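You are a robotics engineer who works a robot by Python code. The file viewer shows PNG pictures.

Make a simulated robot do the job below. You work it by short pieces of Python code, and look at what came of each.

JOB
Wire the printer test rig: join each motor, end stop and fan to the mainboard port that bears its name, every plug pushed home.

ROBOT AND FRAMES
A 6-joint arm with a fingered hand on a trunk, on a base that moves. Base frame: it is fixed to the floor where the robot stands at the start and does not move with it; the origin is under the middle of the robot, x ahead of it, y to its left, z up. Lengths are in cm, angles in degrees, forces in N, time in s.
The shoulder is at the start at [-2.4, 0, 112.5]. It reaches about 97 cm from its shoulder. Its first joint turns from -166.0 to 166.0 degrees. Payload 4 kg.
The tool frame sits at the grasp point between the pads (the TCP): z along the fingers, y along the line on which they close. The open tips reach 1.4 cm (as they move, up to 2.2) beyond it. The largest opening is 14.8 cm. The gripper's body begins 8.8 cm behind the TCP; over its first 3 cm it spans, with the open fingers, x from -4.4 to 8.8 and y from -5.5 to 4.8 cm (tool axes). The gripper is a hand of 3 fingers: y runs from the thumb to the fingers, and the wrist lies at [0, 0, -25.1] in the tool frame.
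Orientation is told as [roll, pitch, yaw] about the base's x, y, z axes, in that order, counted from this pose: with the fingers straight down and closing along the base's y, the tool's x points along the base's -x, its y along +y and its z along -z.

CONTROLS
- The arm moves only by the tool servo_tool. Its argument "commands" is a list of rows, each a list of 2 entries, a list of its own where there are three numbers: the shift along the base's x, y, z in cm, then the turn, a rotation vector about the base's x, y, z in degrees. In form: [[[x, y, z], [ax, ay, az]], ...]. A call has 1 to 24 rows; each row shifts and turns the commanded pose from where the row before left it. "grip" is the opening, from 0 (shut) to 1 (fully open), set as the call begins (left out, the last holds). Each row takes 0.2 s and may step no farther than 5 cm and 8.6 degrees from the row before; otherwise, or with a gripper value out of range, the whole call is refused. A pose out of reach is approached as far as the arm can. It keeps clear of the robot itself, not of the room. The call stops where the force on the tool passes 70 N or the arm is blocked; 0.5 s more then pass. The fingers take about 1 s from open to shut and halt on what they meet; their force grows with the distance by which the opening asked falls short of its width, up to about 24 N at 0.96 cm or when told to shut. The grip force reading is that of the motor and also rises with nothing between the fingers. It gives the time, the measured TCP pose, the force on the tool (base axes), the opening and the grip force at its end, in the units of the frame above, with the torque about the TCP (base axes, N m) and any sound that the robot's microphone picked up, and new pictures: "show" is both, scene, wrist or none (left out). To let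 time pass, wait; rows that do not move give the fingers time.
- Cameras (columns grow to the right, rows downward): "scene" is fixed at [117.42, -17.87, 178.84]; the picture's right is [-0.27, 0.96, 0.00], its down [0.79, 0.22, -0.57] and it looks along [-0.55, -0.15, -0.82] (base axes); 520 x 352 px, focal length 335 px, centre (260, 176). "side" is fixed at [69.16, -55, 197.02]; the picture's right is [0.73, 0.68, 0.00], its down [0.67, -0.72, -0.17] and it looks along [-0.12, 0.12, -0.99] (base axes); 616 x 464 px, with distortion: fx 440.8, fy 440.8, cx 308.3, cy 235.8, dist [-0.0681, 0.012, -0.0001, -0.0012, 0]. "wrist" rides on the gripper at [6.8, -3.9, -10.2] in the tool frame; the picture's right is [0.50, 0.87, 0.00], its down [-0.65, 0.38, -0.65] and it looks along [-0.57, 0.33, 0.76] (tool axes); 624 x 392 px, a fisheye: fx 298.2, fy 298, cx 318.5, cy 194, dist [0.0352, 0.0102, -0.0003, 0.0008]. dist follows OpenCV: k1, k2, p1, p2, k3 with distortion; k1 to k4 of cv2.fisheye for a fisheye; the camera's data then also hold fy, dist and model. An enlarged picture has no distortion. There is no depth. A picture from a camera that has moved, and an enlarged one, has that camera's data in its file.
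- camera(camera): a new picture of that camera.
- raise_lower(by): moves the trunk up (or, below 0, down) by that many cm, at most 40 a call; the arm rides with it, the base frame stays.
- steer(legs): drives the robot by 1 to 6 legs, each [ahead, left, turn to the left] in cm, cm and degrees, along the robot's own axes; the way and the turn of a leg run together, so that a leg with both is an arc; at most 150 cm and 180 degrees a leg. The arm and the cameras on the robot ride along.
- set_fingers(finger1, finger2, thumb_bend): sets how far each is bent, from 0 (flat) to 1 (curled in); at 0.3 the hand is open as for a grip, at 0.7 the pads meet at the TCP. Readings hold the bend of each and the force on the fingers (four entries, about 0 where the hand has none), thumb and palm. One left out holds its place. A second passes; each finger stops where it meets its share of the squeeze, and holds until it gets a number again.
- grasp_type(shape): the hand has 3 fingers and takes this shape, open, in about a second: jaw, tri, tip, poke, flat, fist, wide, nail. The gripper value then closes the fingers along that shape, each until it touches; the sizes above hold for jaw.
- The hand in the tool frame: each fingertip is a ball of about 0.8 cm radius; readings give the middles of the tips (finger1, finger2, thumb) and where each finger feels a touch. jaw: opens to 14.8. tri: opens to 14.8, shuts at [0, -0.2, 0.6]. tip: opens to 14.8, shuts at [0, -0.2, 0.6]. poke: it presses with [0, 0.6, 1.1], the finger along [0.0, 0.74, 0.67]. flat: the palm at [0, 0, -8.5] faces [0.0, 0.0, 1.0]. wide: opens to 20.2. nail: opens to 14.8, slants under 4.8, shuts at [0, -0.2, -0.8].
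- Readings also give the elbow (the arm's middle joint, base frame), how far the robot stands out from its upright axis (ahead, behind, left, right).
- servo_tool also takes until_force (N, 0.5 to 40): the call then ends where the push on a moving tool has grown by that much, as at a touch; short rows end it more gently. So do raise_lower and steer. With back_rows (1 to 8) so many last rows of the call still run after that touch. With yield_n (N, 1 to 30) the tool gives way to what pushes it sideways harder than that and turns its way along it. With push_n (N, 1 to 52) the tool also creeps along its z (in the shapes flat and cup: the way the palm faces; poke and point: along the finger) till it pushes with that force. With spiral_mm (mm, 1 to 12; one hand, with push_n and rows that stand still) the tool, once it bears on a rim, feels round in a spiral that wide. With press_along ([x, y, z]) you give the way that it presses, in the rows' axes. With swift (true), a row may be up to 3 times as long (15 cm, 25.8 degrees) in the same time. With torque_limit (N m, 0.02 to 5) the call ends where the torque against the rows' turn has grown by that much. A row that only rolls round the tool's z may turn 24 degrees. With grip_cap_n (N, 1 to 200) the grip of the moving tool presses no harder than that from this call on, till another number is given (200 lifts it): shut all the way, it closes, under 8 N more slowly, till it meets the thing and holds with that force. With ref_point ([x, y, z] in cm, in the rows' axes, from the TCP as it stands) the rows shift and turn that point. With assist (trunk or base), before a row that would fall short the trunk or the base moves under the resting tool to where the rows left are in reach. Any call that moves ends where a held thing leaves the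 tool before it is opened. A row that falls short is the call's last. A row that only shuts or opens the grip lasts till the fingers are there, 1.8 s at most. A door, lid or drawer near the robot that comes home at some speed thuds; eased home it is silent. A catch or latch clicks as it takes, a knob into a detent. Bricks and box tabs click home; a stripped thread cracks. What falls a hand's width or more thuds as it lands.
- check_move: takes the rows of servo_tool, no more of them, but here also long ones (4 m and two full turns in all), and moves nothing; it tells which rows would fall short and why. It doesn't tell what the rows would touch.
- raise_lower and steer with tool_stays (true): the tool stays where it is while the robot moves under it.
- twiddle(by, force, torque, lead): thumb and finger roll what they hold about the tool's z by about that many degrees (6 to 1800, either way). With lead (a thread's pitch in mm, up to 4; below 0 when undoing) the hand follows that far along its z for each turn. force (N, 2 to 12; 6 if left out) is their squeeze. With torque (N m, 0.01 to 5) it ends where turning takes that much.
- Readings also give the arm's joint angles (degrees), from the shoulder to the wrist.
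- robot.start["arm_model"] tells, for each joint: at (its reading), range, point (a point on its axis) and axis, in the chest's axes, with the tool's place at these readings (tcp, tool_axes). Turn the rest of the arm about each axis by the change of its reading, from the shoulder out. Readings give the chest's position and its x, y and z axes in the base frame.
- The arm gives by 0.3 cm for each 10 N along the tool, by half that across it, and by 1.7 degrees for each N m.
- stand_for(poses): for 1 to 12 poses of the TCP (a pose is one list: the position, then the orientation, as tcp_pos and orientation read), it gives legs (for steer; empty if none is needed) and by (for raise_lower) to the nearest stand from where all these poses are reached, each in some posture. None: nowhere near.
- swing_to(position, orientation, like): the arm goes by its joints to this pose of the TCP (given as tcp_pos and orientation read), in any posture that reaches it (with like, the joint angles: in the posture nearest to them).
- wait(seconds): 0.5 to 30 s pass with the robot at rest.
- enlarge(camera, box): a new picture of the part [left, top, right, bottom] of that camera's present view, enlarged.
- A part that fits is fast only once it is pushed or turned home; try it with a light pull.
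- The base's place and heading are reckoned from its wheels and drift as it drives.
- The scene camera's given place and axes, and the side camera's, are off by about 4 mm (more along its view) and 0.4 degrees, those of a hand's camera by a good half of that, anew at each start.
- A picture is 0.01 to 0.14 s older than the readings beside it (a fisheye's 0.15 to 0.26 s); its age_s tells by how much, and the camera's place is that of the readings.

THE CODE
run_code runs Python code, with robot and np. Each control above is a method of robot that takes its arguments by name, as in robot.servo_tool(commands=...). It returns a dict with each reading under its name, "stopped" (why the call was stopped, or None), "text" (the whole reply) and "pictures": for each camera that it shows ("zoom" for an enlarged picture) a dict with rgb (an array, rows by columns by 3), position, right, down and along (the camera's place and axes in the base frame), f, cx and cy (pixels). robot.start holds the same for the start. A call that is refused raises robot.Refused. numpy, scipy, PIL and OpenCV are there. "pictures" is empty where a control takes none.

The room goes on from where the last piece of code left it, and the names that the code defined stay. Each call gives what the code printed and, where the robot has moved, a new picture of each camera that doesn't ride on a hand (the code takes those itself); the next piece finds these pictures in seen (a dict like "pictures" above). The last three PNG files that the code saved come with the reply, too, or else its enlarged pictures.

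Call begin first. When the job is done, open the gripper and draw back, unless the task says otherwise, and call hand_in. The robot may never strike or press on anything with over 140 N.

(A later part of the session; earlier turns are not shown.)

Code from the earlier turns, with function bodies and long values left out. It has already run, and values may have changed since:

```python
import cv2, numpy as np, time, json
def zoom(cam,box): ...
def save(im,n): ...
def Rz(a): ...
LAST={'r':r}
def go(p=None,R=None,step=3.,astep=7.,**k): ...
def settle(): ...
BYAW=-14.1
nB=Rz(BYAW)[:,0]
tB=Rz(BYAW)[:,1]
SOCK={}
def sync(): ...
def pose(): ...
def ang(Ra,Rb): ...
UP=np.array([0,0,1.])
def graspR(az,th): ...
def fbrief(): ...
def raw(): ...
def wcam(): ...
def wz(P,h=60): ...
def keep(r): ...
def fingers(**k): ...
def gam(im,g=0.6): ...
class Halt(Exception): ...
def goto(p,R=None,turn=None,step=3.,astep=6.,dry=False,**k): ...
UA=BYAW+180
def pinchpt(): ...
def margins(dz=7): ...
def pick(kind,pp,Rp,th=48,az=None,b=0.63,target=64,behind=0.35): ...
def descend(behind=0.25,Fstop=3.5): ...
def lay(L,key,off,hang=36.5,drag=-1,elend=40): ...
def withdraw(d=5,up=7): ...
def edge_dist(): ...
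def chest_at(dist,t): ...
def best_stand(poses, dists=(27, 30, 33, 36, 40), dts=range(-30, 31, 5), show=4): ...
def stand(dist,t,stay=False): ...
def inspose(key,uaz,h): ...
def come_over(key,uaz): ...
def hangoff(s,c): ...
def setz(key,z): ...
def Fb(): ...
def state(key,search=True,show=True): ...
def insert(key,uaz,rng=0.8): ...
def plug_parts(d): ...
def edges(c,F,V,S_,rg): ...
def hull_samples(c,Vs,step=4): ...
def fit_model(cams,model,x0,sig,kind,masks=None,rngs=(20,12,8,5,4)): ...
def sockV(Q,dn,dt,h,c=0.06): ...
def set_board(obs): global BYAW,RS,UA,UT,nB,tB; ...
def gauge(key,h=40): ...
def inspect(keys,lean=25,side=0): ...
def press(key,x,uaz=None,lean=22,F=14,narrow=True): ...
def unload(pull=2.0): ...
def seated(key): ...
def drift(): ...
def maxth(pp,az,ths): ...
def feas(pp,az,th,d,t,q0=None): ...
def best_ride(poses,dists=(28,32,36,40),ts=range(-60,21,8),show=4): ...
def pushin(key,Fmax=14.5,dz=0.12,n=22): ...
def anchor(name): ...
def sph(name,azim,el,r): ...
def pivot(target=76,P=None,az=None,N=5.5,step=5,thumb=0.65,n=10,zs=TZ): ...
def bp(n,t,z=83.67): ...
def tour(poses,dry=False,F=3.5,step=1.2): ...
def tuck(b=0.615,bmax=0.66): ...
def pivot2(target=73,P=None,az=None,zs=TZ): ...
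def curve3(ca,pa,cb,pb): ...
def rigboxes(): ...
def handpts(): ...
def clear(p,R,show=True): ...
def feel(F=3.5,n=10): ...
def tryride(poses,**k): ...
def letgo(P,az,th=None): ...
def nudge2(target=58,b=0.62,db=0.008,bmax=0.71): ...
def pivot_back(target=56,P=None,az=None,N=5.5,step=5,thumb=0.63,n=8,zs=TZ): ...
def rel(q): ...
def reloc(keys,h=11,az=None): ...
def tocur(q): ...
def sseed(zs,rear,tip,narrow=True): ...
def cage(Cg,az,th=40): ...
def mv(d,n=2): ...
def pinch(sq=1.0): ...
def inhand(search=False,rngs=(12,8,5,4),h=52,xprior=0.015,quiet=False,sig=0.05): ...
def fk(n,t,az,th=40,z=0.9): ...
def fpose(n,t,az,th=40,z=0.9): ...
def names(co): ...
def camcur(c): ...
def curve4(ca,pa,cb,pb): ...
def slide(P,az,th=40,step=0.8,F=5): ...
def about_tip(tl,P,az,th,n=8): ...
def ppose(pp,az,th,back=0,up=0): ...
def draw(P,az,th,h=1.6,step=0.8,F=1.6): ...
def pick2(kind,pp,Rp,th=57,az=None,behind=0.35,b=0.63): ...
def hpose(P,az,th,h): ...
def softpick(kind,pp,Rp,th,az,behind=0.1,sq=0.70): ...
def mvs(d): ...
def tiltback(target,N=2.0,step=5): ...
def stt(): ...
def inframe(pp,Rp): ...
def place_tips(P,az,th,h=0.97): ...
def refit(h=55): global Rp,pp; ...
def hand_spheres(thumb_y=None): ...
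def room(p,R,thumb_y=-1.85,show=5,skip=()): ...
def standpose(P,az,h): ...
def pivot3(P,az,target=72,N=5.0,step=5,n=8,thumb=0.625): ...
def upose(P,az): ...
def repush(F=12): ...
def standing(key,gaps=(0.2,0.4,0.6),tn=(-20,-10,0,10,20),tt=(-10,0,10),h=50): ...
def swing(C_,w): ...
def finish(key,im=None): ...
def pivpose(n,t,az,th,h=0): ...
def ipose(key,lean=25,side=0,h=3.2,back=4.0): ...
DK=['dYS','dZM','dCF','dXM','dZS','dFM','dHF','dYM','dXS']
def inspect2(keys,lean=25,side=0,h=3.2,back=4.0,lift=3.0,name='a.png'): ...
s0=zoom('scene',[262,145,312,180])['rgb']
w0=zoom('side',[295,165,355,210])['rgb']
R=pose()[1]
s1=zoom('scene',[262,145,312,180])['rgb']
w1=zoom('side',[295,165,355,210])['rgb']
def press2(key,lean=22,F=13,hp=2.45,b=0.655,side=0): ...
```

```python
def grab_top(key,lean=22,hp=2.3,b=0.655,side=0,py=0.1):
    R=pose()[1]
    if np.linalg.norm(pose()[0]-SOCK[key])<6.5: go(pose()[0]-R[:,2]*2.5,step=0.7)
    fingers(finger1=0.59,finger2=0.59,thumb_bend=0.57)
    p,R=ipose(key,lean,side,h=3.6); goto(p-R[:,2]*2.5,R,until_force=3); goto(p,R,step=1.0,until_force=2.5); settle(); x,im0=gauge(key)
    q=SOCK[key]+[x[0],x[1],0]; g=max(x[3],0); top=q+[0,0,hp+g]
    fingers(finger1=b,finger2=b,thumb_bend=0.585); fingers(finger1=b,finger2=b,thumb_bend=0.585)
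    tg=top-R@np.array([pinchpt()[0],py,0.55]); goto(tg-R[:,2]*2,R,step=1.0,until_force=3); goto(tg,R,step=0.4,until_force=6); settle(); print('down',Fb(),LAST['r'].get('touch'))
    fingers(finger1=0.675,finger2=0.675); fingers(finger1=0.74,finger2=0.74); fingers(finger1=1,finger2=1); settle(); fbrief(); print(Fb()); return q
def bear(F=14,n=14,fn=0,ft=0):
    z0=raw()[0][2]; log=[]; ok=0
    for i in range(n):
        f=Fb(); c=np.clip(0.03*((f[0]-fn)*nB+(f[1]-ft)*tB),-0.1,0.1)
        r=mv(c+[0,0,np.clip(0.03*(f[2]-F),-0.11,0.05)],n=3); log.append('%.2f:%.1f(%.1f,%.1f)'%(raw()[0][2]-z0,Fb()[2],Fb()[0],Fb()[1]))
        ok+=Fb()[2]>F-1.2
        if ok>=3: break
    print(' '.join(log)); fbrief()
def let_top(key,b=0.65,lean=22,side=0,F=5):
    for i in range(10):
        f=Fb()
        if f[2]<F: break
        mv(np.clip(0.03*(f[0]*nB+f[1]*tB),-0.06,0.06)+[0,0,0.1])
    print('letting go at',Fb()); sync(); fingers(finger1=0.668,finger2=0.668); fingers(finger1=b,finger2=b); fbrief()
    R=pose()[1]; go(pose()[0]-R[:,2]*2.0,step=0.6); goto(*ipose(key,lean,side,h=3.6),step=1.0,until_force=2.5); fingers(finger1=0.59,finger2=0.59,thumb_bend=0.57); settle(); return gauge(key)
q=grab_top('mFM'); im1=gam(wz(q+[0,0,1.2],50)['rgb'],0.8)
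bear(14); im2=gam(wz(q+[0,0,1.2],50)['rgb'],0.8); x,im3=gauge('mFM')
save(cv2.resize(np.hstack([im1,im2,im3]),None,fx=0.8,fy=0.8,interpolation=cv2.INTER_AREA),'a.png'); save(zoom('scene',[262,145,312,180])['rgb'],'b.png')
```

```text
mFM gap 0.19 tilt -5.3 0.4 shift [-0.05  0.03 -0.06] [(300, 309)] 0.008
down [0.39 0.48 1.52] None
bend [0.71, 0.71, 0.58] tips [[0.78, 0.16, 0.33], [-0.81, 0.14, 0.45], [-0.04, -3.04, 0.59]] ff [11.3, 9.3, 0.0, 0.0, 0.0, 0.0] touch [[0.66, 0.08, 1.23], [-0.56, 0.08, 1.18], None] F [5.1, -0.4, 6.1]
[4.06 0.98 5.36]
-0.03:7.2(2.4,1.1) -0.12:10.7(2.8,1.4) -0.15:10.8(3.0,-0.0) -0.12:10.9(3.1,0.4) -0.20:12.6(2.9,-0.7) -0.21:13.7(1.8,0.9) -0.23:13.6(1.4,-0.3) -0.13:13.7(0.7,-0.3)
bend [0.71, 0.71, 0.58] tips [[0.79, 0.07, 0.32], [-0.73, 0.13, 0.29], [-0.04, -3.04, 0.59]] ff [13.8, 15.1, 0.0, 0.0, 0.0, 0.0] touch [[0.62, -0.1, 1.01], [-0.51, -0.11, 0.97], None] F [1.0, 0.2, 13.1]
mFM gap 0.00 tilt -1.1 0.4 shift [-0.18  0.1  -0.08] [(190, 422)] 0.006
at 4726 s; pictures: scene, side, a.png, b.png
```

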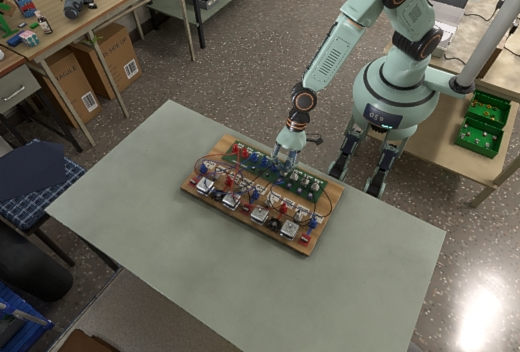

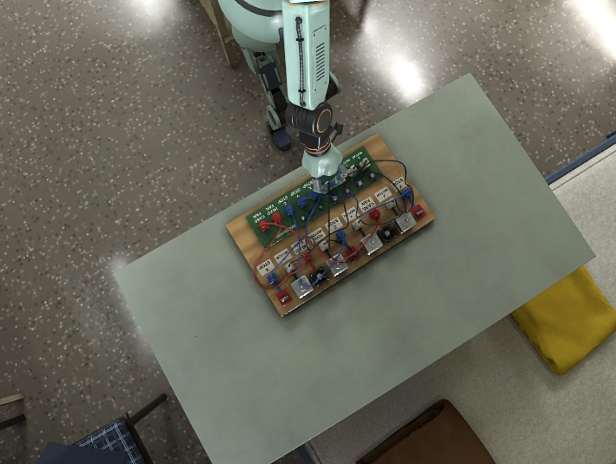

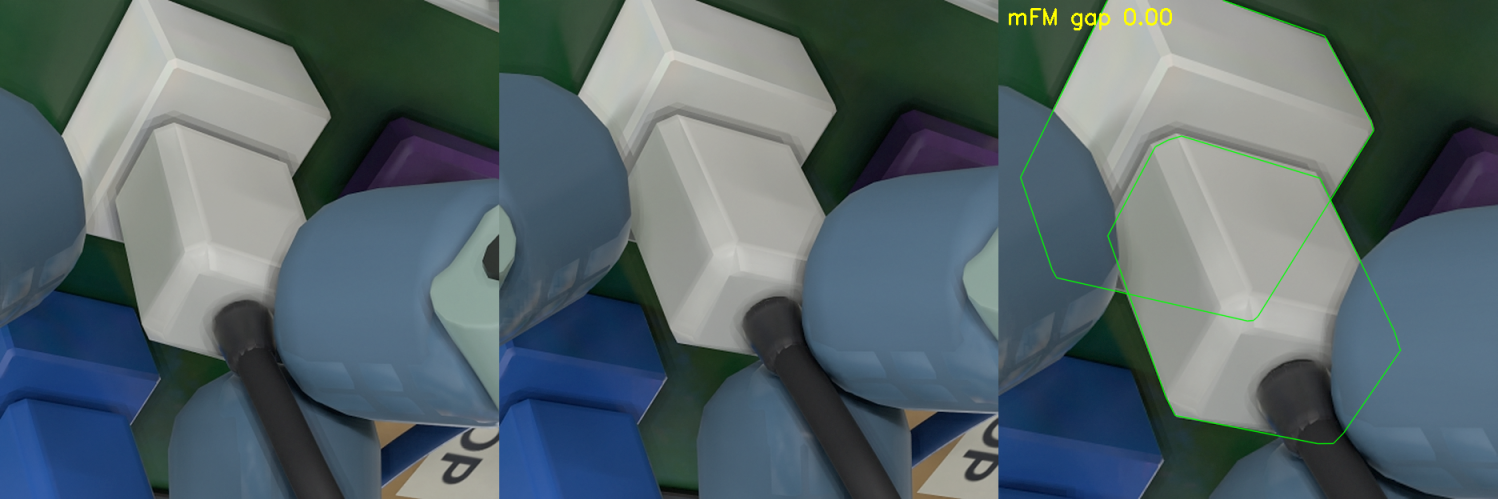

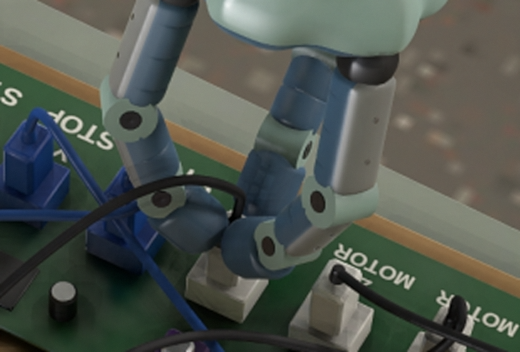

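```python
x,im=let_top('mFM'); robot.wait(seconds=5); x,im2=gauge('mFM'); save(np.hstack([im,im2]),'a.png')
```

```text
letting go at [1.31 0.81 4.61]
bend [0.65, 0.66, 0.58] tips [[1.47, 0.93, 0.63], [-1.43, 0.72, 0.55], [-0.04, -3.04, 0.59]] ff [0.0, 0.0, 0.1, 0.0, 0.0, 0.1] touch None F [0.0, 0.8, 0.6]
mFM gap 0.02 tilt -1.7 0.7 shift [-0.09 -0.01 -0.1 ] [(303, 311)] 0.008
mFM gap 0.02 tilt -1.7 0.7 shift [-0.09 -0.01 -0.1 ] [(303, 311)] 0.008
at 4741 s; pictures: scene, side, a.png
```

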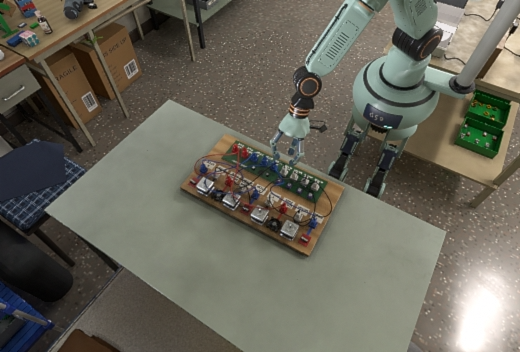

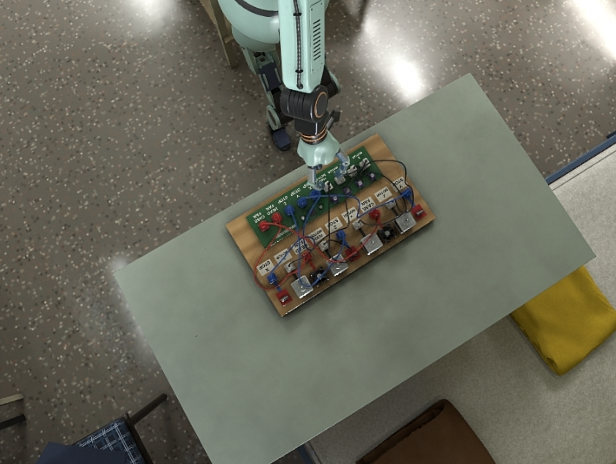

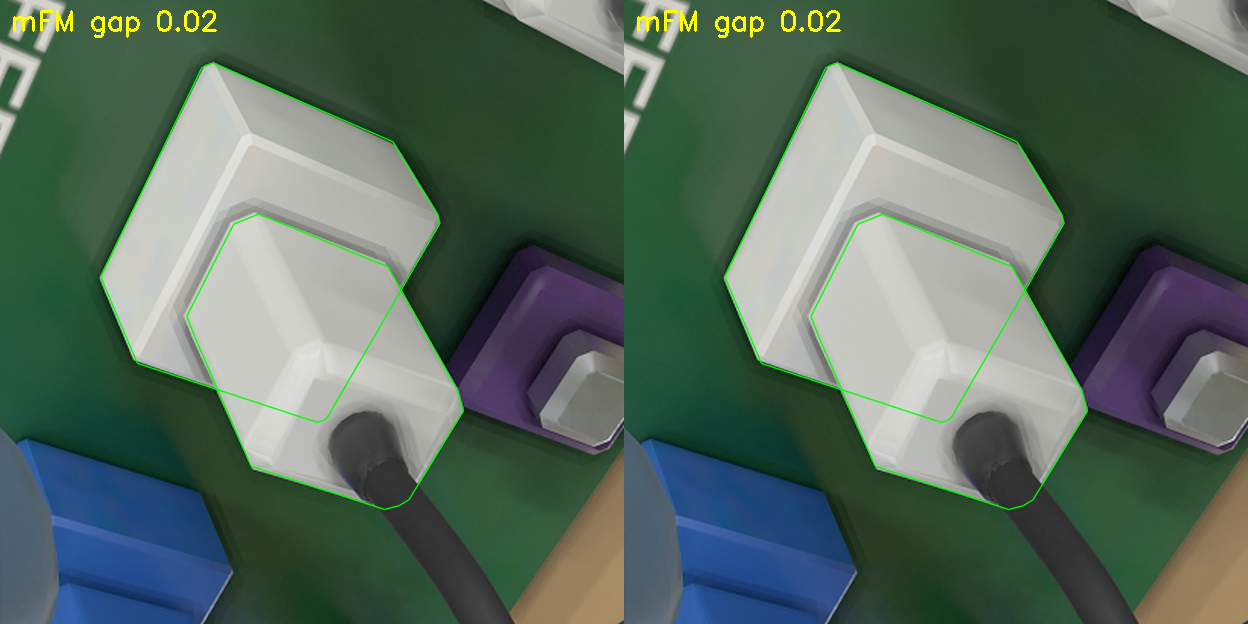

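```python
goto(pose()[0]-pose()[1][:,2]*3,until_force=3)
q=grab_top('mYM',py=0.35); im1=gam(wz(q+[0,0,1.2],50)['rgb'],0.8)
bear(14); im2=gam(wz(q+[0,0,1.2],50)['rgb'],0.8); x,im3=gauge('mYM')
save(cv2.resize(np.hstack([im1,im2,im3]),None,fx=0.8,fy=0.8,interpolation=cv2.INTER_AREA),'a.png'); save(zoom('scene',[280,155,330,190])['rgb'],'b.png')
```

```text
mYM gap 0.16 tilt -2.1 3.7 shift [ 0.04  0.03 -0.13] [(302, 309)] 0.007
down [ 0.3  -0.11 -0.17] None
bend [0.7, 0.7, 0.58] tips [[0.87, 0.33, 0.38], [-0.9, 0.29, 0.45], [0.01, -3.05, 0.56]] ff [8.7, 9.4, 0.0, 0.0, 0.1, 0.0] touch [[0.54, 0.19, 1.07], [-0.6, 0.25, 1.1], None] F [2.4, -0.8, 6.6]
[3.09 0.38 6.28]
-0.01:9.3(2.3,1.6) 0.06:11.0(2.2,0.8) 0.02:11.7(2.9,0.6) -0.18:13.1(3.6,-0.6) -0.29:13.8(2.9,0.3) -0.28:12.5(2.1,0.5) -0.16:14.7(1.0,0.0)
bend [0.7, 0.7, 0.58] tips [[0.83, 0.19, 0.32], [-0.88, 0.17, 0.42], [0.01, -3.05, 0.56]] ff [12.0, 13.4, 0.1, 0.0, 0.1, 0.0] touch [[0.59, 0.04, 0.99], [-0.53, 0.1, 0.98], None] F [0.4, -0.3, 15.0]
mYM gap 0.06 tilt -1.8 1.1 shift [ 0.11  0.02 -0.12] [(195, 422)] 0.006
at 4764 s; pictures: scene, side, a.png, b.png
```

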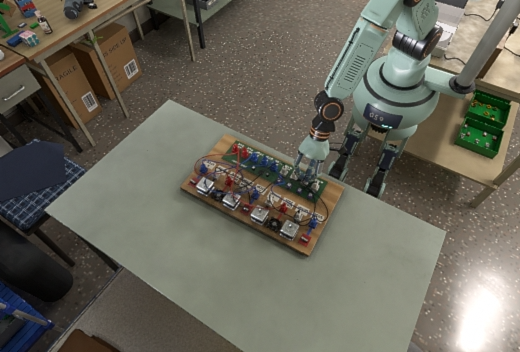

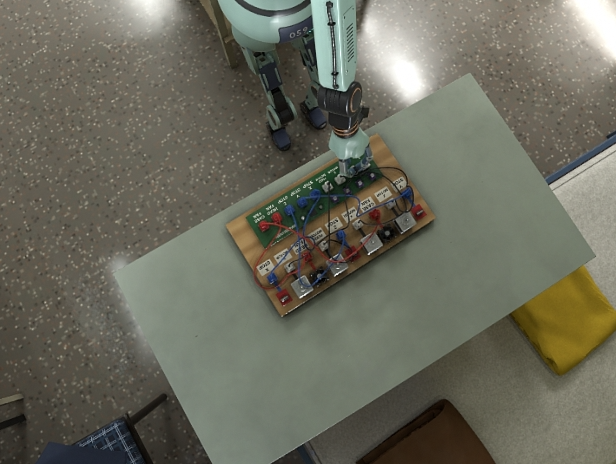

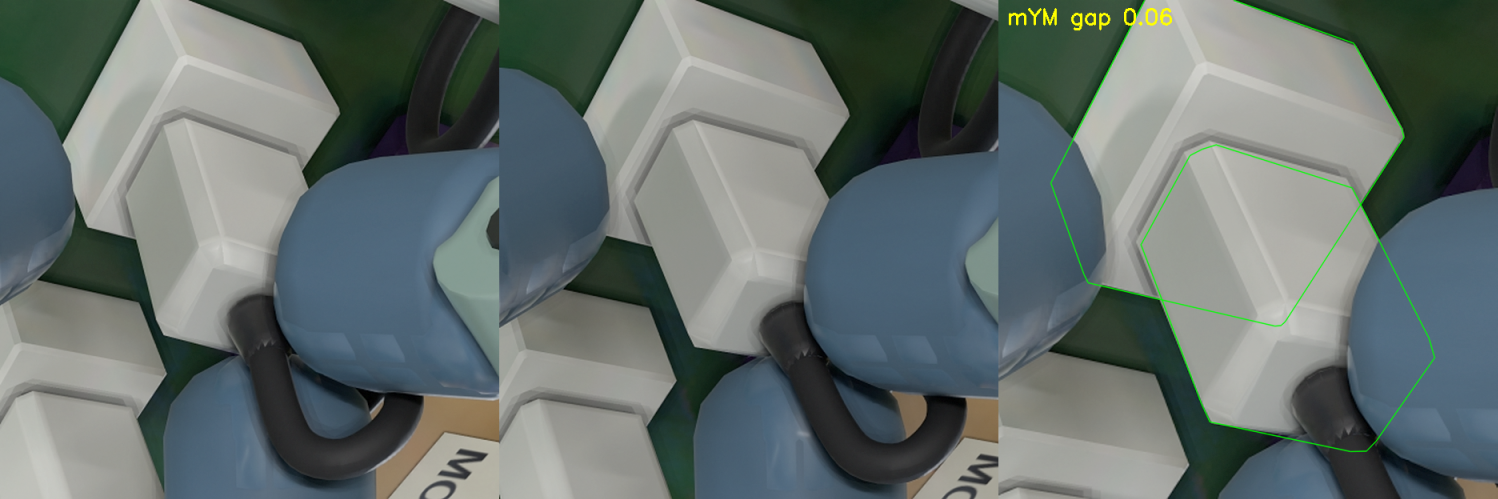

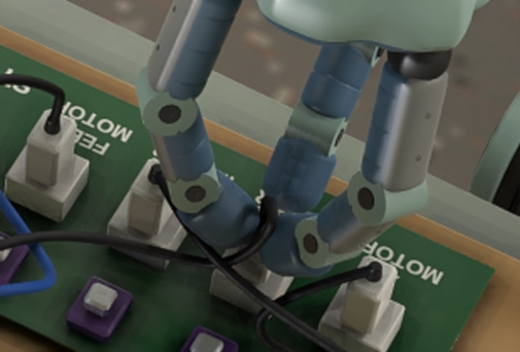

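```python
bear(14,n=4,fn=-0.3)
x,im=let_top('mYM'); save(im,'b.png'); goto(pose()[0]-pose()[1][:,2]*3,until_force=3)
fingers(finger1=0.57,finger2=0.57,thumb_bend=0.57)
inspect2(['mXM','mYM','mZM','mFM','mXS','mYS'],h=3.8)
```

```text
0.00:14.7(1.0,-0.1) -0.12:12.9(0.2,-0.5) -0.12:13.0(-0.3,-0.6)
bend [0.7, 0.71, 0.58] tips [[0.83, 0.19, 0.32], [-0.88, 0.17, 0.42], [0.01, -3.05, 0.56]] ff [10.6, 12.7, 0.0, 0.1, 0.0, 0.1] touch [[0.6, 0.05, 0.97], [-0.7, 0.04, 0.95], None] F [-0.7, -1.3, 12.7]
letting go at [ 0.27 -0.34  3.42]
bend [0.65, 0.65, 0.58] tips [[1.46, 0.82, 0.67], [-1.5, 0.75, 0.61], [0.01, -3.05, 0.56]] ff [0.0, 0.0, 0.1, 0.1, 0.0, 0.0] touch None F [0.8, -0.1, 0.0]
mYM gap 0.04 tilt -1.9 1.0 shift [ 0.1   0.04 -0.1 ] [(299, 307)] 0.008
mXM gap 0.05 tilt -1.7 0.9 shift [ 0.17  0.06 -0.12] [(306, 309)] 0.008
   F [0.61 0.22 0.26] None
mYM gap 0.03 tilt -1.7 0.8 shift [-0.04 -0.   -0.07] [(302, 310)] 0.008
   F [-0.03  0.1   0.11] None
mZM gap 0.04 tilt -0.8 0.6 shift [-0.05  0.05 -0.11] [(299, 311)] 0.008
   F [-0.09  0.17 -0.2 ] None
mFM gap 0.01 tilt -1.4 0.6 shift [-0.12 -0.03 -0.08] [(302, 310)] 0.007
   F [-0.35 -0.38  0.26] None
mXS gap -0.04 tilt 1.2 -0.4 shift [-0.17  0.02 -0.15] [(302, 311)] 0.008
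   F [ 0.16 -0.06  0.05] None
mYS gap -0.05 tilt 2.6 0.2 shift [-0.15 -0.05 -0.12] [(303, 312)] 0.008
   F [ 0.35 -0.19  0.08] None
at 4813 s; pictures: scene, side, b.png, a.png
```

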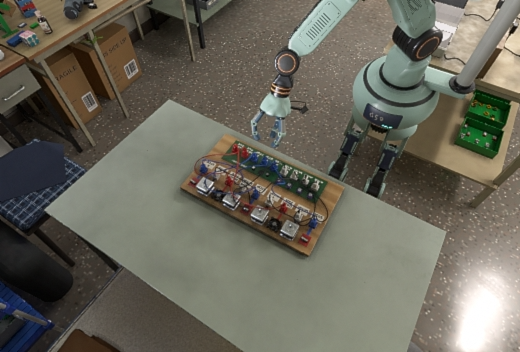

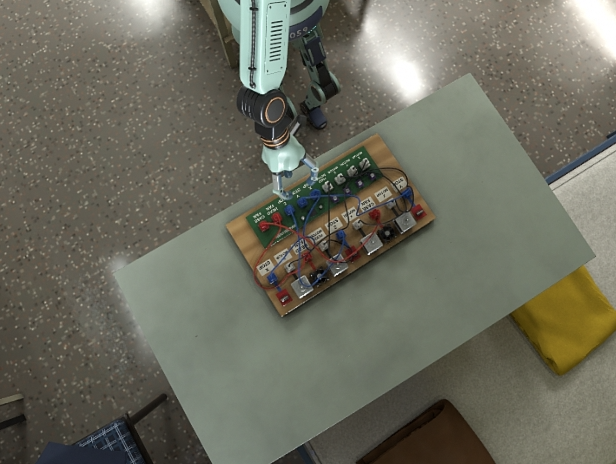

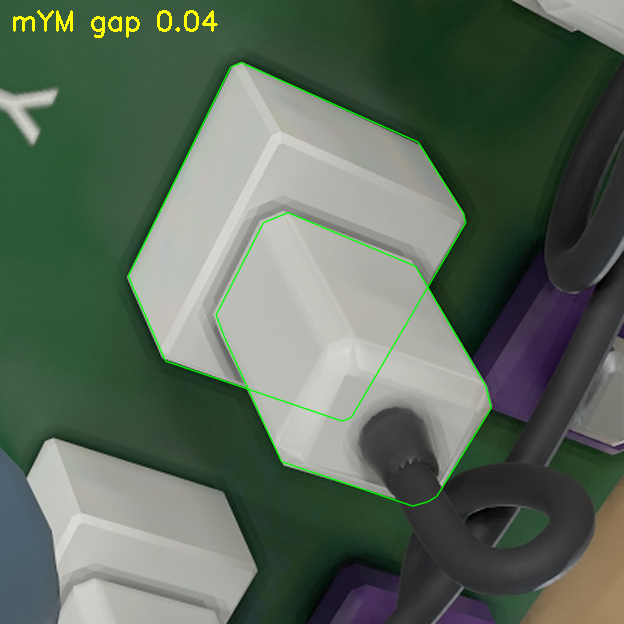

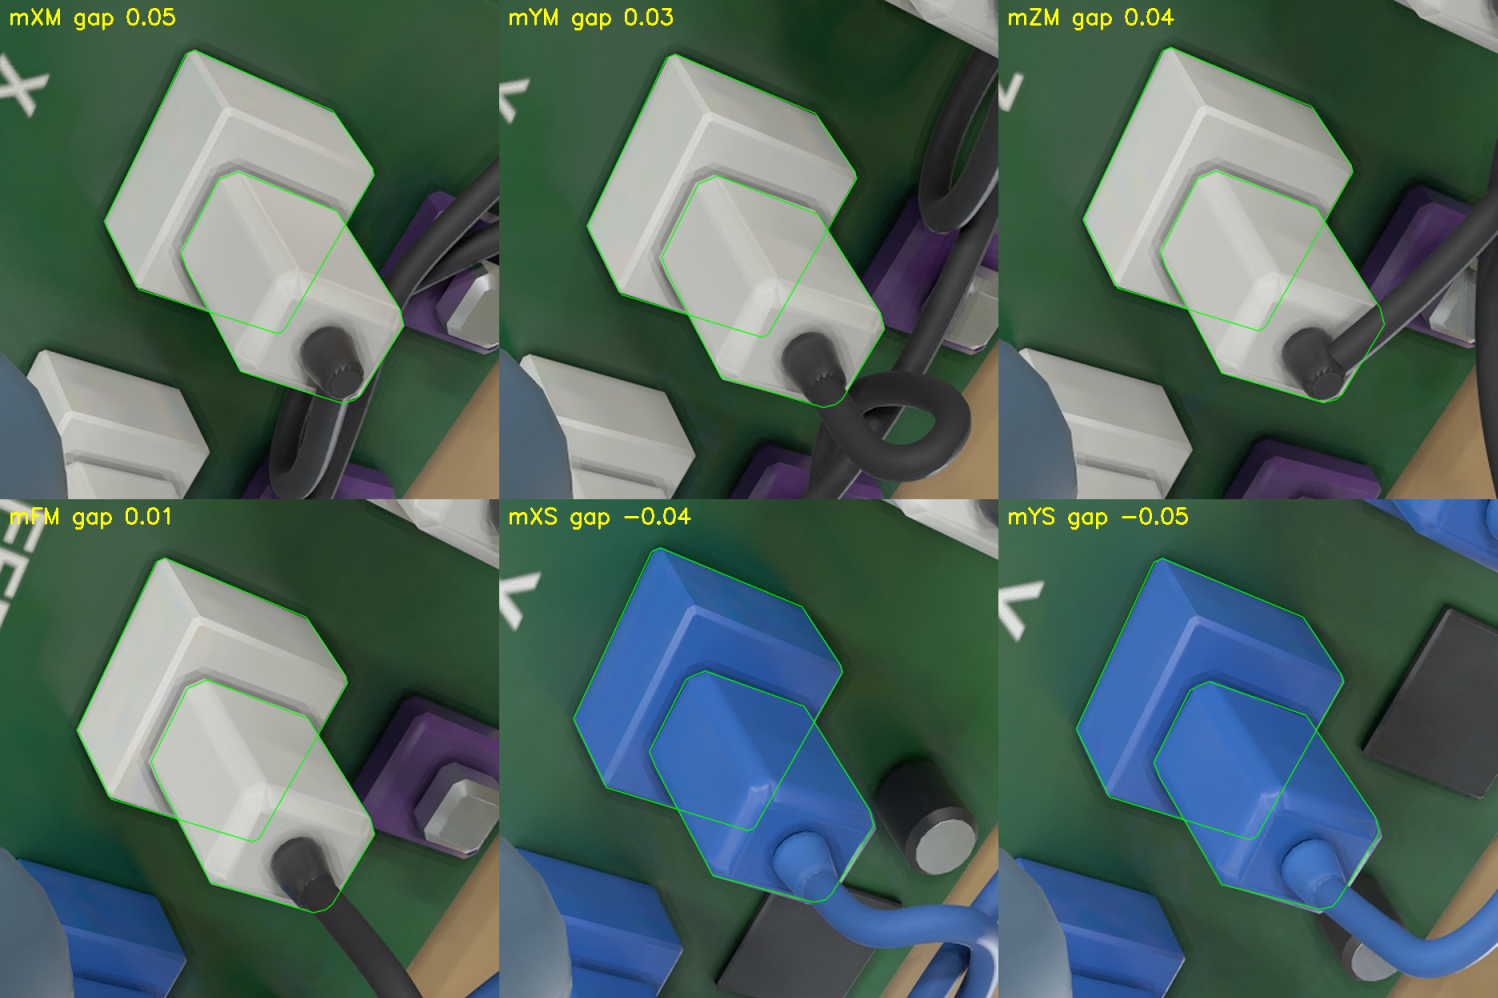

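```python
goto(pose()[0]+[0,0,6],until_force=3)
try: print(best_stand([ipose('dXS',h=6,back=9),ipose('dXS',h=6),ipose('dZS',h=6),ipose('dYS',h=6)],dists=(34,37,40),dts=range(-12,1,3)))
except IndexError: print('none')
tour([ipose(k,h=6) for k in DK[::-1]],dry=True)
save(cv2.resize(wcam()['rgb'],(1248,784)),'a.png')
```

```text
(np.float64(41.26368425181123), 40, 5.9, 34, 18, [4.0, 32.0, 0.0, 96.0, 8.0, 20.0, -12.0])
(np.float64(41.13621573949551), 40, -6.1, 37, 11, [-9.0, 32.0, 0.0, 97.0, -13.0, 20.0, 19.0])
(np.float64(40.922176923901354), 40, 2.9, 47, 15, [1.0, 31.0, 0.0, 97.0, 3.0, 19.0, -4.0])
(np.float64(40.81076457733787), 40, -3.1, 41, 11, [-6.0, 31.0, 0.0, 97.0, -8.0, 19.0, 12.0])
(40, 5.9)
[ 54. -59.  95.] [ 40.  64.   0.  35.  25.  58. -50.] 33 15 0.001
[ 55. -54.  95.] [ 37.  54.   0.  54.  26.  48. -52.] 44 11 0.001
[ 57. -49.  95.] [ 33.  48.   0.  66.  27.  42. -51.] 58 6 0.0
[ 58. -44.  95.] [ 29.  43.   0.  75.  27.  36. -49.] 68 5 0.0
[ 60. -39.  95.] [ 25.  40.   0.  82.  26.  32. -45.] 65 4 0.0
[ 62. -34.  95.] [ 20.  37.   0.  87.  24.  28. -40.] 60 3 0.0
[ 63. -30.  95.] [ 15.  34.   0.  91.  21.  24. -33.] 56 4 0.0
[ 65. -25.  95.] [  9.  33.   0.  94.  15.  22. -23.] 53 5 0.0
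[ 66. -20.  95.] [  4.  32.   0.  96.   8.  20. -11.] 51 6 0.0
at 4816 s; pictures: scene, side, a.png
```

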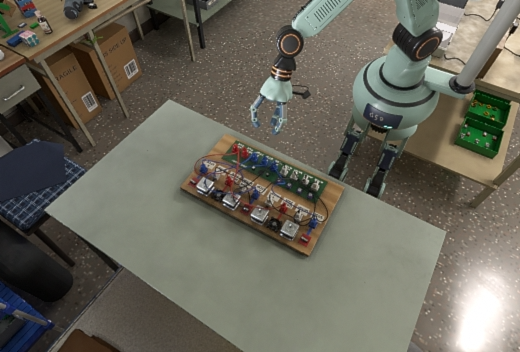

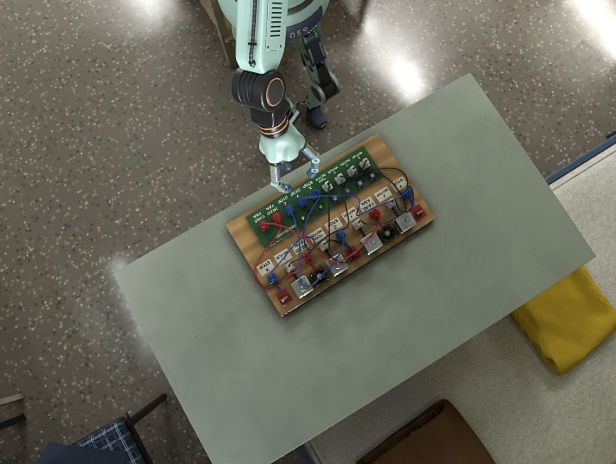

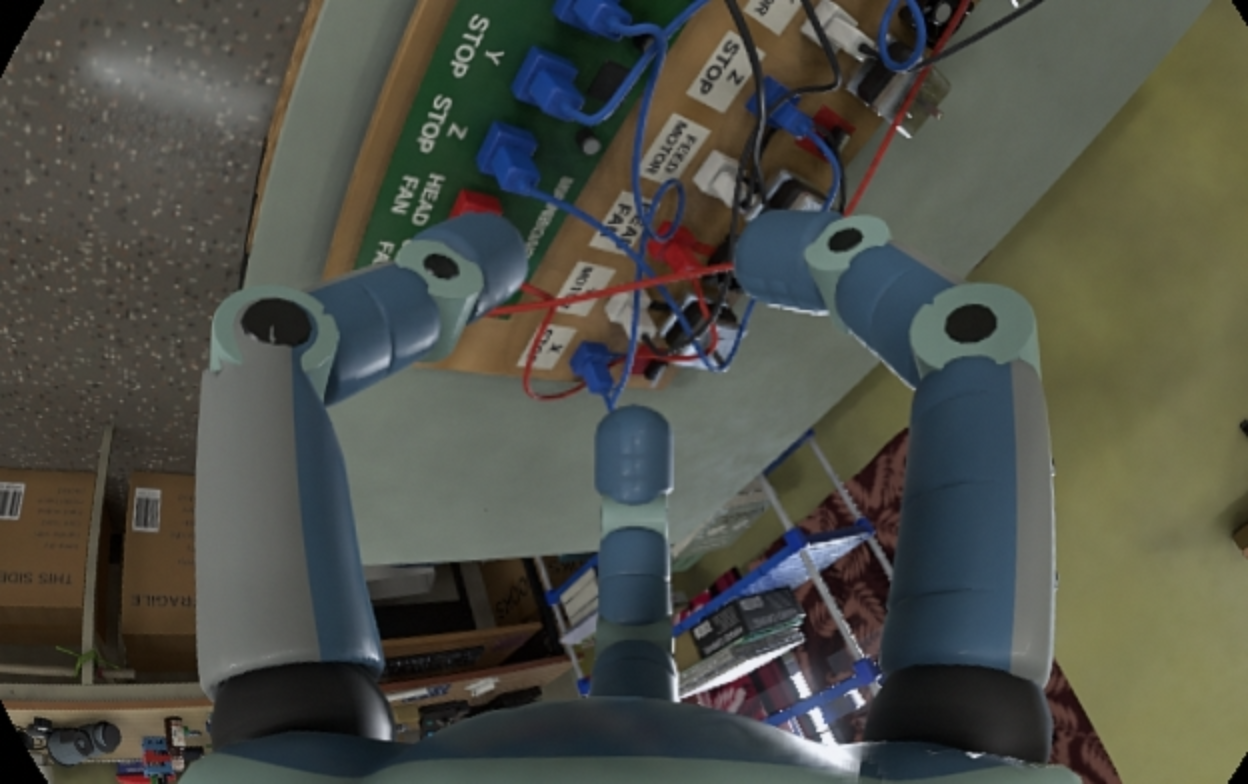

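```python
inspect2(['dXS','dYM','dHF','dFM','dZS','dXM'],h=8,lift=4,name='a.png'); inspect2(['dCF','dZM','dYS'],h=7,lift=4,name='b.png')
```

```text
dXS gap -0.17 tilt 0.6 -0.3 shift [-0.45 -0.19 -0.12] [(201, 241)] 0.011
   F [-0.54 -0.08 -0.12] None
dYM gap 0.03 tilt -1.4 1.2 shift [-0.44 -0.23  0.07] [(206, 244)] 0.007
   F [-0.23 -0.1   0.04] None
dHF gap -0.27 tilt 2.8 -2.5 shift [-0.18 -0.06  0.08] [(175, 245)] 0.012
   F [-0.05 -0.02 -0.1 ] None
dFM gap 0.04 tilt -1.5 0.4 shift [ 0.06 -0.17 -0.09] [(189, 241)] 0.011
   F [-0.   -0.19 -0.29] None
dZS gap -0.38 tilt 2.9 -3.7 shift [ 0.18 -0.18 -0.2 ] [(203, 238)] 0.012
   F [-0.08  0.29  0.03] None
dXM gap 0.19 tilt -4.5 2.2 shift [ 0.28 -0.12 -0.01] [(194, 242)] 0.009
   F [ 0.11  0.13 -0.12] None
dCF gap 0.13 tilt -3.1 2.4 shift [ 0.25 -0.16  0.14] [(211, 258)] 0.009
   F [ 0.03  0.24 -0.05] None
dZM gap 0.02 tilt -1.0 0.3 shift [ 0.38 -0.13  0.02] [(248, 256)] 0.007
   F [ 0.06 -0.   -0.09] None
dYS gap -0.39 tilt 4.8 -4.8 shift [ 0.29 -0.11  0.02] [(212, 256)] 0.011
   F [-0.02  0.2   0.15] None
at 4886 s; pictures: scene, side, a.png, b.png
```

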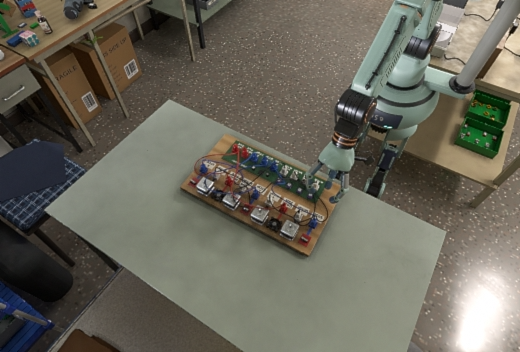

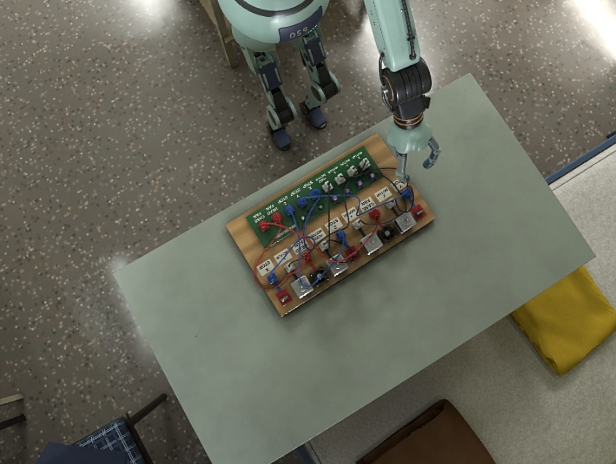

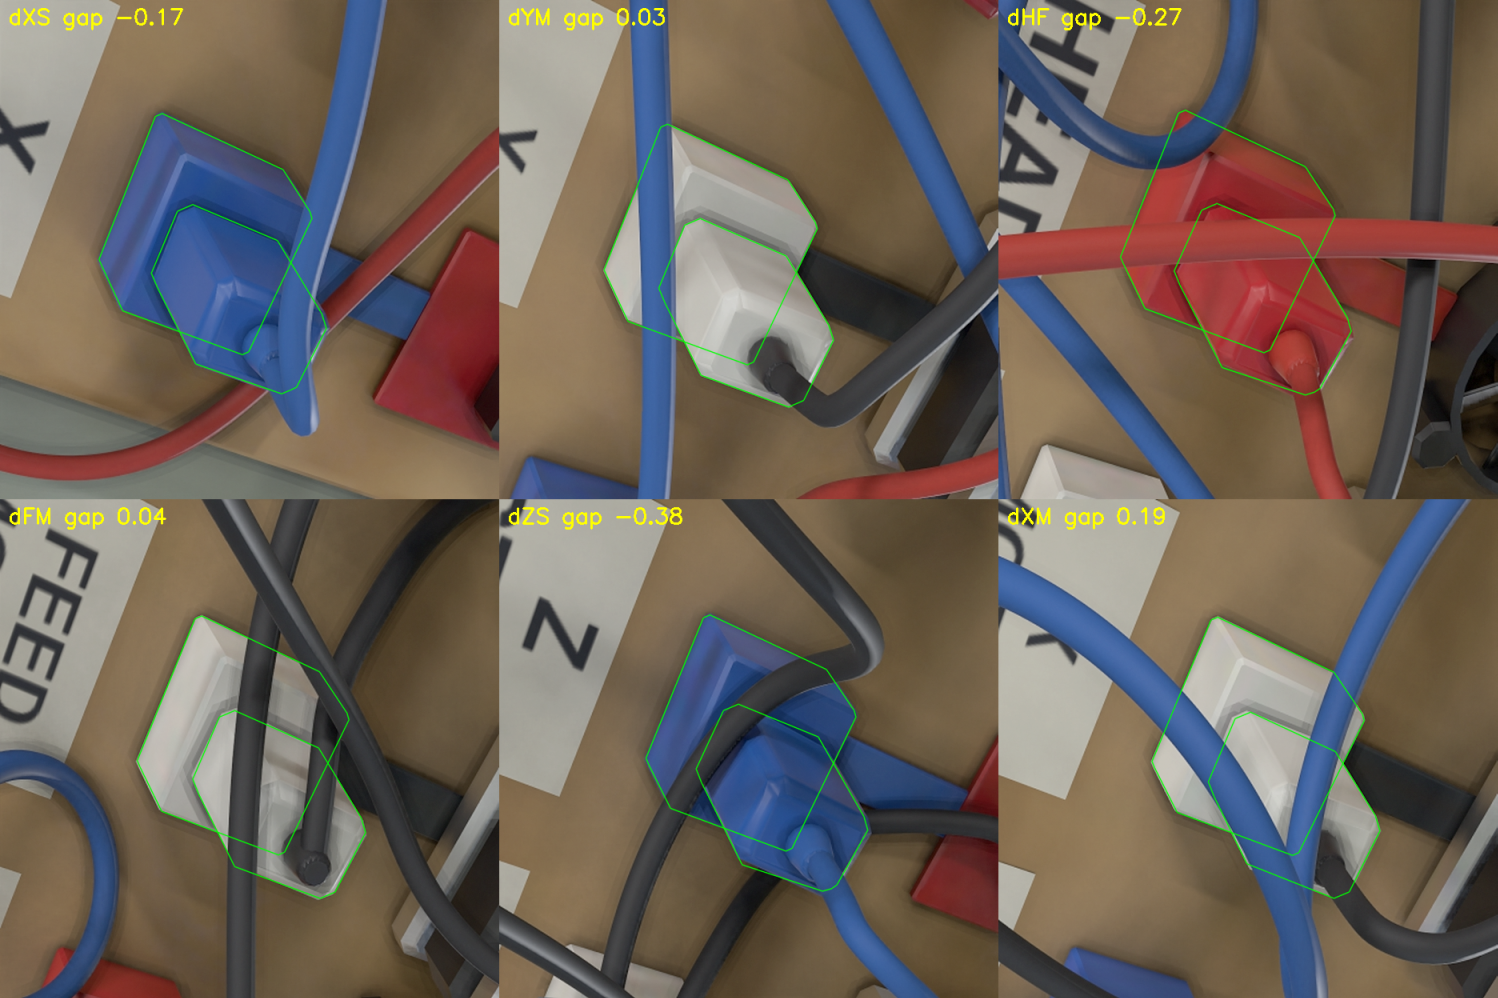

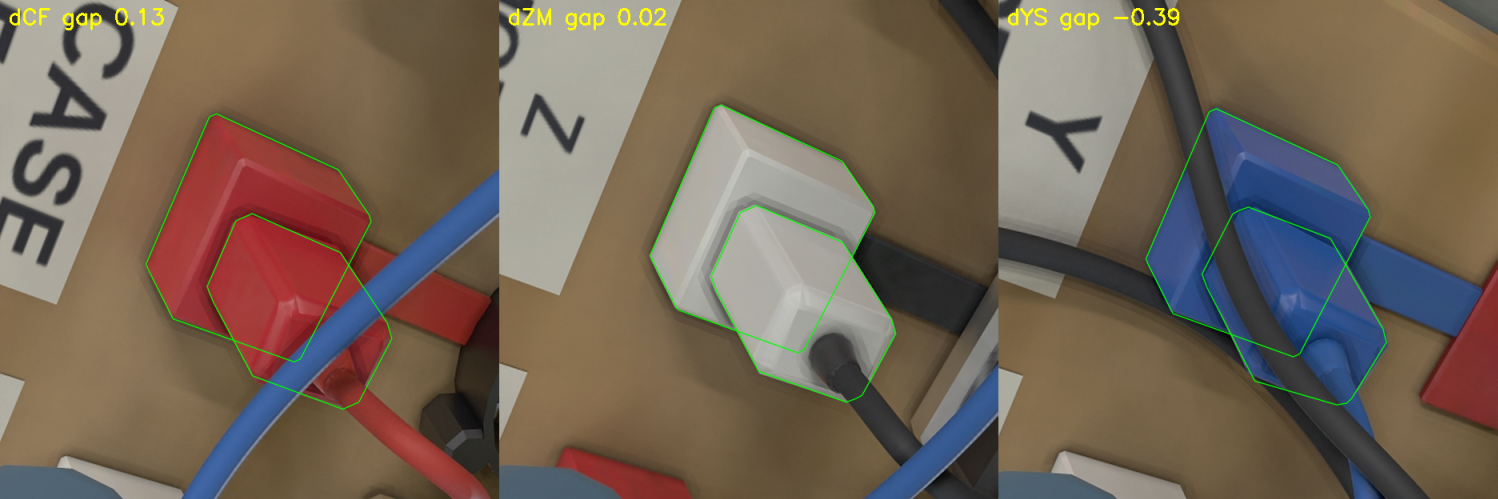

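```python
CT=np.array([6.8,-3.9,-10.2]); CR=np.array([[0.50,0.87,0.0],[-0.65,0.38,-0.65],[-0.57,0.33,0.76]])
def plan_peek(key,vaz,el,zmin=94.0,dists=(17,19,21,23,25,28)):
    Q=SOCK[key]; u=np.cos(np.radians(el))*Rz(BYAW+vaz)[:,0]+np.sin(np.radians(el))*UP; HS=hand_spheres()+[('cam',CT,2.5)]; Cs=np.array([h[1] for h in HS]); Rs=np.array([h[2] for h in HS]); out=[]
    for d in dists:
        for az in range(100,261,10):
            for lean in range(20,71,8):
                R=graspR(az,-lean); v=CR@(R.T@-u); th=np.arccos(v[2]); px=298*th*v[:2]/np.linalg.norm(v[:2])
                if not (abs(px[0])<170 and -150<px[1]<-95): continue
                p=Q+u*d-R@CT
                if ((Cs@R.T+p)[:,2]-Rs).min()<zmin: continue
                try: info=goto(p,R,dry=True,turn=0)
                except Halt: continue
                tn,q,m,j,e=info[-1]
                if m>8 and j<30: out.append((d+0.02*ang(R,pose()[1])-0.05*min(m,25),d,az,lean,m,j,p,R))
        if out: break
    out.sort(key=lambda o:o[0])
    if not out: print(key,'none'); return None
    print(key,out[0][1:6],rel(out[0][6]),out[0][6][2].round(1)); return out[0][6:]
for k in DK:
    plan_peek(k,180,33); plan_peek(k,140,33)
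```

```text
code419:7: RuntimeWarning: invalid value encountered in arccos
  R=graspR(az,-lean); v=CR@(R.T@-u); th=np.arccos(v[2]); px=298*th*v[:2]/np.linalg.norm(v[:2])
dYS none
dYS (28, 150, 68, 13, 14) [-8.8 26.9] 100.1
dZM none
dZM (28, 150, 60, 14, 10) [-8.9 21.8] 98.6
dCF none
dCF none
dXM none
dXM none
dZS none
dZS none
dFM (28, 190, 60, 38, 26) [-10.8  -6.2] 98.6
dFM none
dHF (28, 190, 60, 41, 23) [-10.8 -11.4] 98.6
dHF none
dYM (28, 190, 60, 42, 21) [-10.8 -16.6] 98.6
dYM (28, 150, 60, 21, 29) [-8.9 -9.4] 98.6
dXS (28, 190, 60, 39, 18) [-10.8 -21.8] 98.6
dXS (28, 150, 60, 28, 24) [ -8.9 -14.6] 98.6
at 4886 s; pictures: none, as the robot has not moved
```

```python
def plan_peek(key,vaz,el,zmin=94.0,dists=(17,19,21,23,25,28),quiet=False):
    Q=SOCK[key]; u=np.cos(np.radians(el))*Rz(BYAW+vaz)[:,0]+np.sin(np.radians(el))*UP; HS=hand_spheres()+[('cam',CT,2.5)]; Cs=np.array([h[1] for h in HS]); Rs=np.array([h[2] for h in HS]); out=[]
    for d in dists:
        for az in range(110,231,15):
            for lean in range(25,71,9):
              for ro in (-60,-40,-20,0,20,40,60):
                R=graspR(az,-lean)@Rz(ro); v=CR@(R.T@-u); v/=np.linalg.norm(v); th=np.arccos(v[2]); px=298*th*v[:2]/np.linalg.norm(v[:2])
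                if not (abs(px[0])<200 and -150<px[1]<-85): continue
                p=Q+u*d-R@CT
                if ((Cs@R.T+p)[:,2]-Rs).min()<zmin: continue
                try: info=goto(p,R,dry=True,turn=0)
                except Halt: continue
                tn,q,m,j,e=info[-1]
                if m>8 and j<35: out.append((d+0.02*ang(R,pose()[1])-0.05*min(m,25),d,az,lean,ro,m,j,p,R))
        if out: break
    out.sort(key=lambda o:o[0])
    if not out: print(key,'none'); return None
    print(key,out[0][1:7],rel(out[0][7]),out[0][7][2].round(1)); return out[0][7:]
for k in ['dYS','dCF','dXM','dZS','dHF','dXS']:
    plan_peek(k,180,36); plan_peek(k,140,36)
```

```text
dYS (25, 200, 61, 0, 22, 34) [-7.5 22.1] 98.2
dYS (25, 140, 43, -40, 33, 20) [-5.1 26.6] 97.3
dCF (23, 200, 61, -20, 10, 24) [-6.2 13.7] 98.8
dCF (25, 140, 43, -40, 32, 30) [-5.1 16.2] 97.3
dXM (23, 200, 61, -20, 14, 23) [-6.2  8.5] 98.8
dXM (28, 125, 34, -40, 34, 19) [-9.6 10.5] 97.1
dZS (23, 200, 61, -20, 18, 22) [-6.2  3.3] 98.8
dZS (25, 170, 52, -20, 11, 29) [-3.2  9.6] 98.2
dHF (23, 200, 61, -20, 27, 22) [-6.2 -7.1] 98.8
dHF (25, 170, 52, -20, 25, 24) [-3.2 -0.8] 98.2
dXS (23, 200, 61, -20, 32, 22) [ -6.2 -17.5] 98.8
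dXS (25, 140, 43, -40, 48, 13) [ -5.1 -15. ] 97.3
at 4886 s; pictures: none, as the robot has not moved
```

```python
def peekpose(key,vaz=180,el=36,d=23.5,az=200,lean=61,ro=-20):
    u=np.cos(np.radians(el))*Rz(BYAW+vaz)[:,0]+np.sin(np.radians(el))*UP; R=graspR(az,-lean)@Rz(ro); return SOCK[key]+u*d-R@CT,R
def peek(keys,name='a.png',**k):
    ims=[]
    for key in keys:
        p,R=peekpose(key,**k); goto(p+[0,0,3],R,turn=0,until_force=3); goto(p,R,step=1.2,until_force=2.5); settle()
        x,im=gauge(key,h=32); z=wz(SOCK[key]+[0,0,0.5],32); raw_=gam(z['rgb'],0.8).copy(); cv2.putText(raw_,key,(10,30),0,0.9,(255,255,0),2); ims.append(np.vstack([raw_,im])); goto(p+[0,0,3],R,until_force=3)
    save(cv2.resize(np.hstack(ims),None,fx=0.8,fy=0.8,interpolation=cv2.INTER_AREA),name)
goto(pose()[0]+[0,0,3],until_force=3)
goto(peekpose('dXM')[0]+[0,0,4],graspR(UA,-25),until_force=3)
peek(['dZS','dXM','dCF'],'a.png')
```

```text
dZS gap -0.01 tilt -1.4 0.8 shift [0.07 0.01 0.03] [(257, 331)] 0.011
dXM gap -0.05 tilt -0.5 0.2 shift [ 0.09 -0.02  0.11] [(286, 328)] 0.012
dCF gap 0.08 tilt -6.1 -0.2 shift [0.07 0.02 0.23] [(307, 329)] 0.014
at 4913 s; pictures: scene, side, a.png
```

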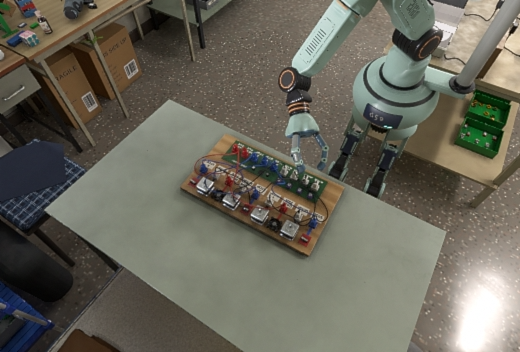

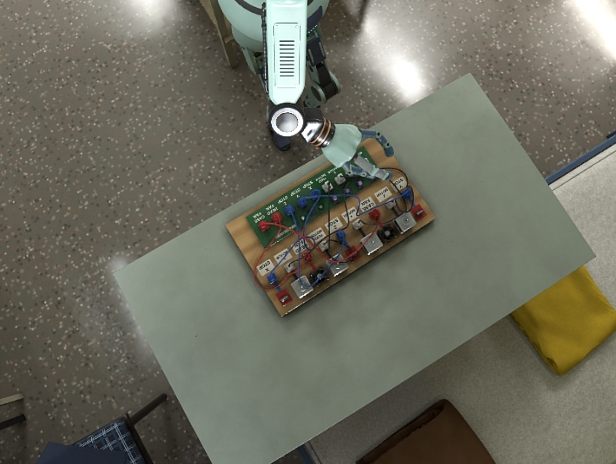

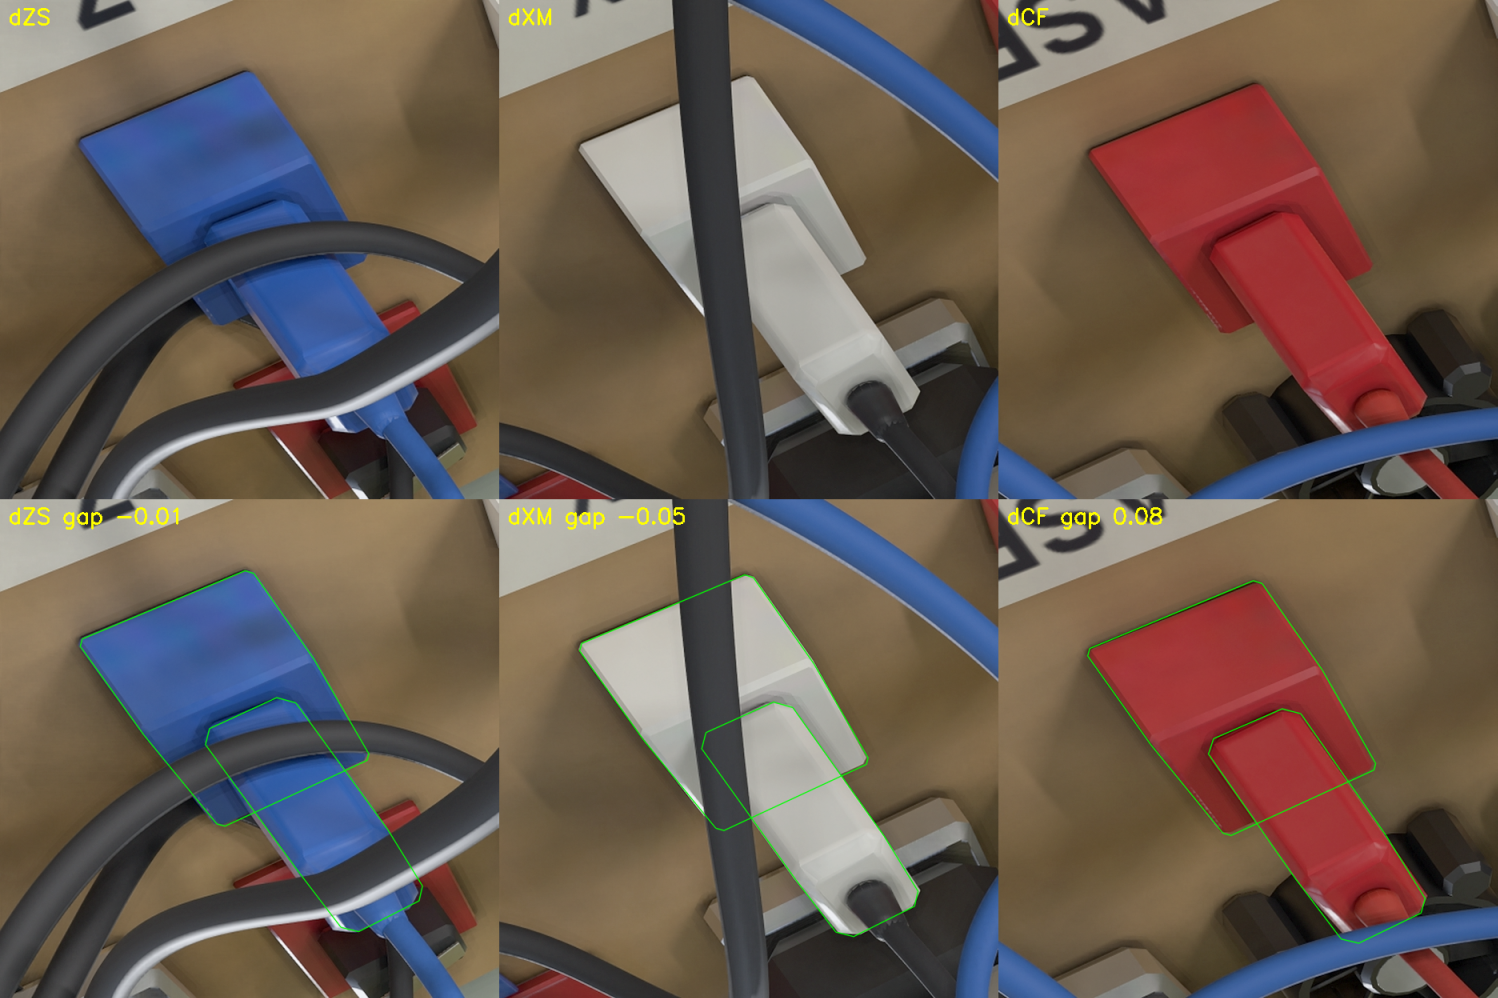

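```python
peek(['dZM'],'c.png'); 
peek(['dFM','dHF','dYM'],'a.png'); peek(['dXS'],'b.png')
```

```text
dZM gap -0.01 tilt -1.6 -0.1 shift [ 0.37 -0.06  0.04] [(310, 321)] 0.011
dFM gap 0.38 tilt -14.9 0.1 shift [-0.13  0.05  0.1 ] [(295, 336)] 0.013
dHF gap -0.01 tilt -0.2 -0.7 shift [-0.38  0.05  0.24] [(194, 341)] 0.013
dYM gap 0.03 tilt -2.3 0.8 shift [-0.31  0.16  0.11] [(331, 339)] 0.012
dXS gap 0.06 tilt -3.6 1.3 shift [-0.36  0.22  0.07] [(314, 340)] 0.012
at 4950 s; pictures: scene, side, c.png, a.png, b.png
```

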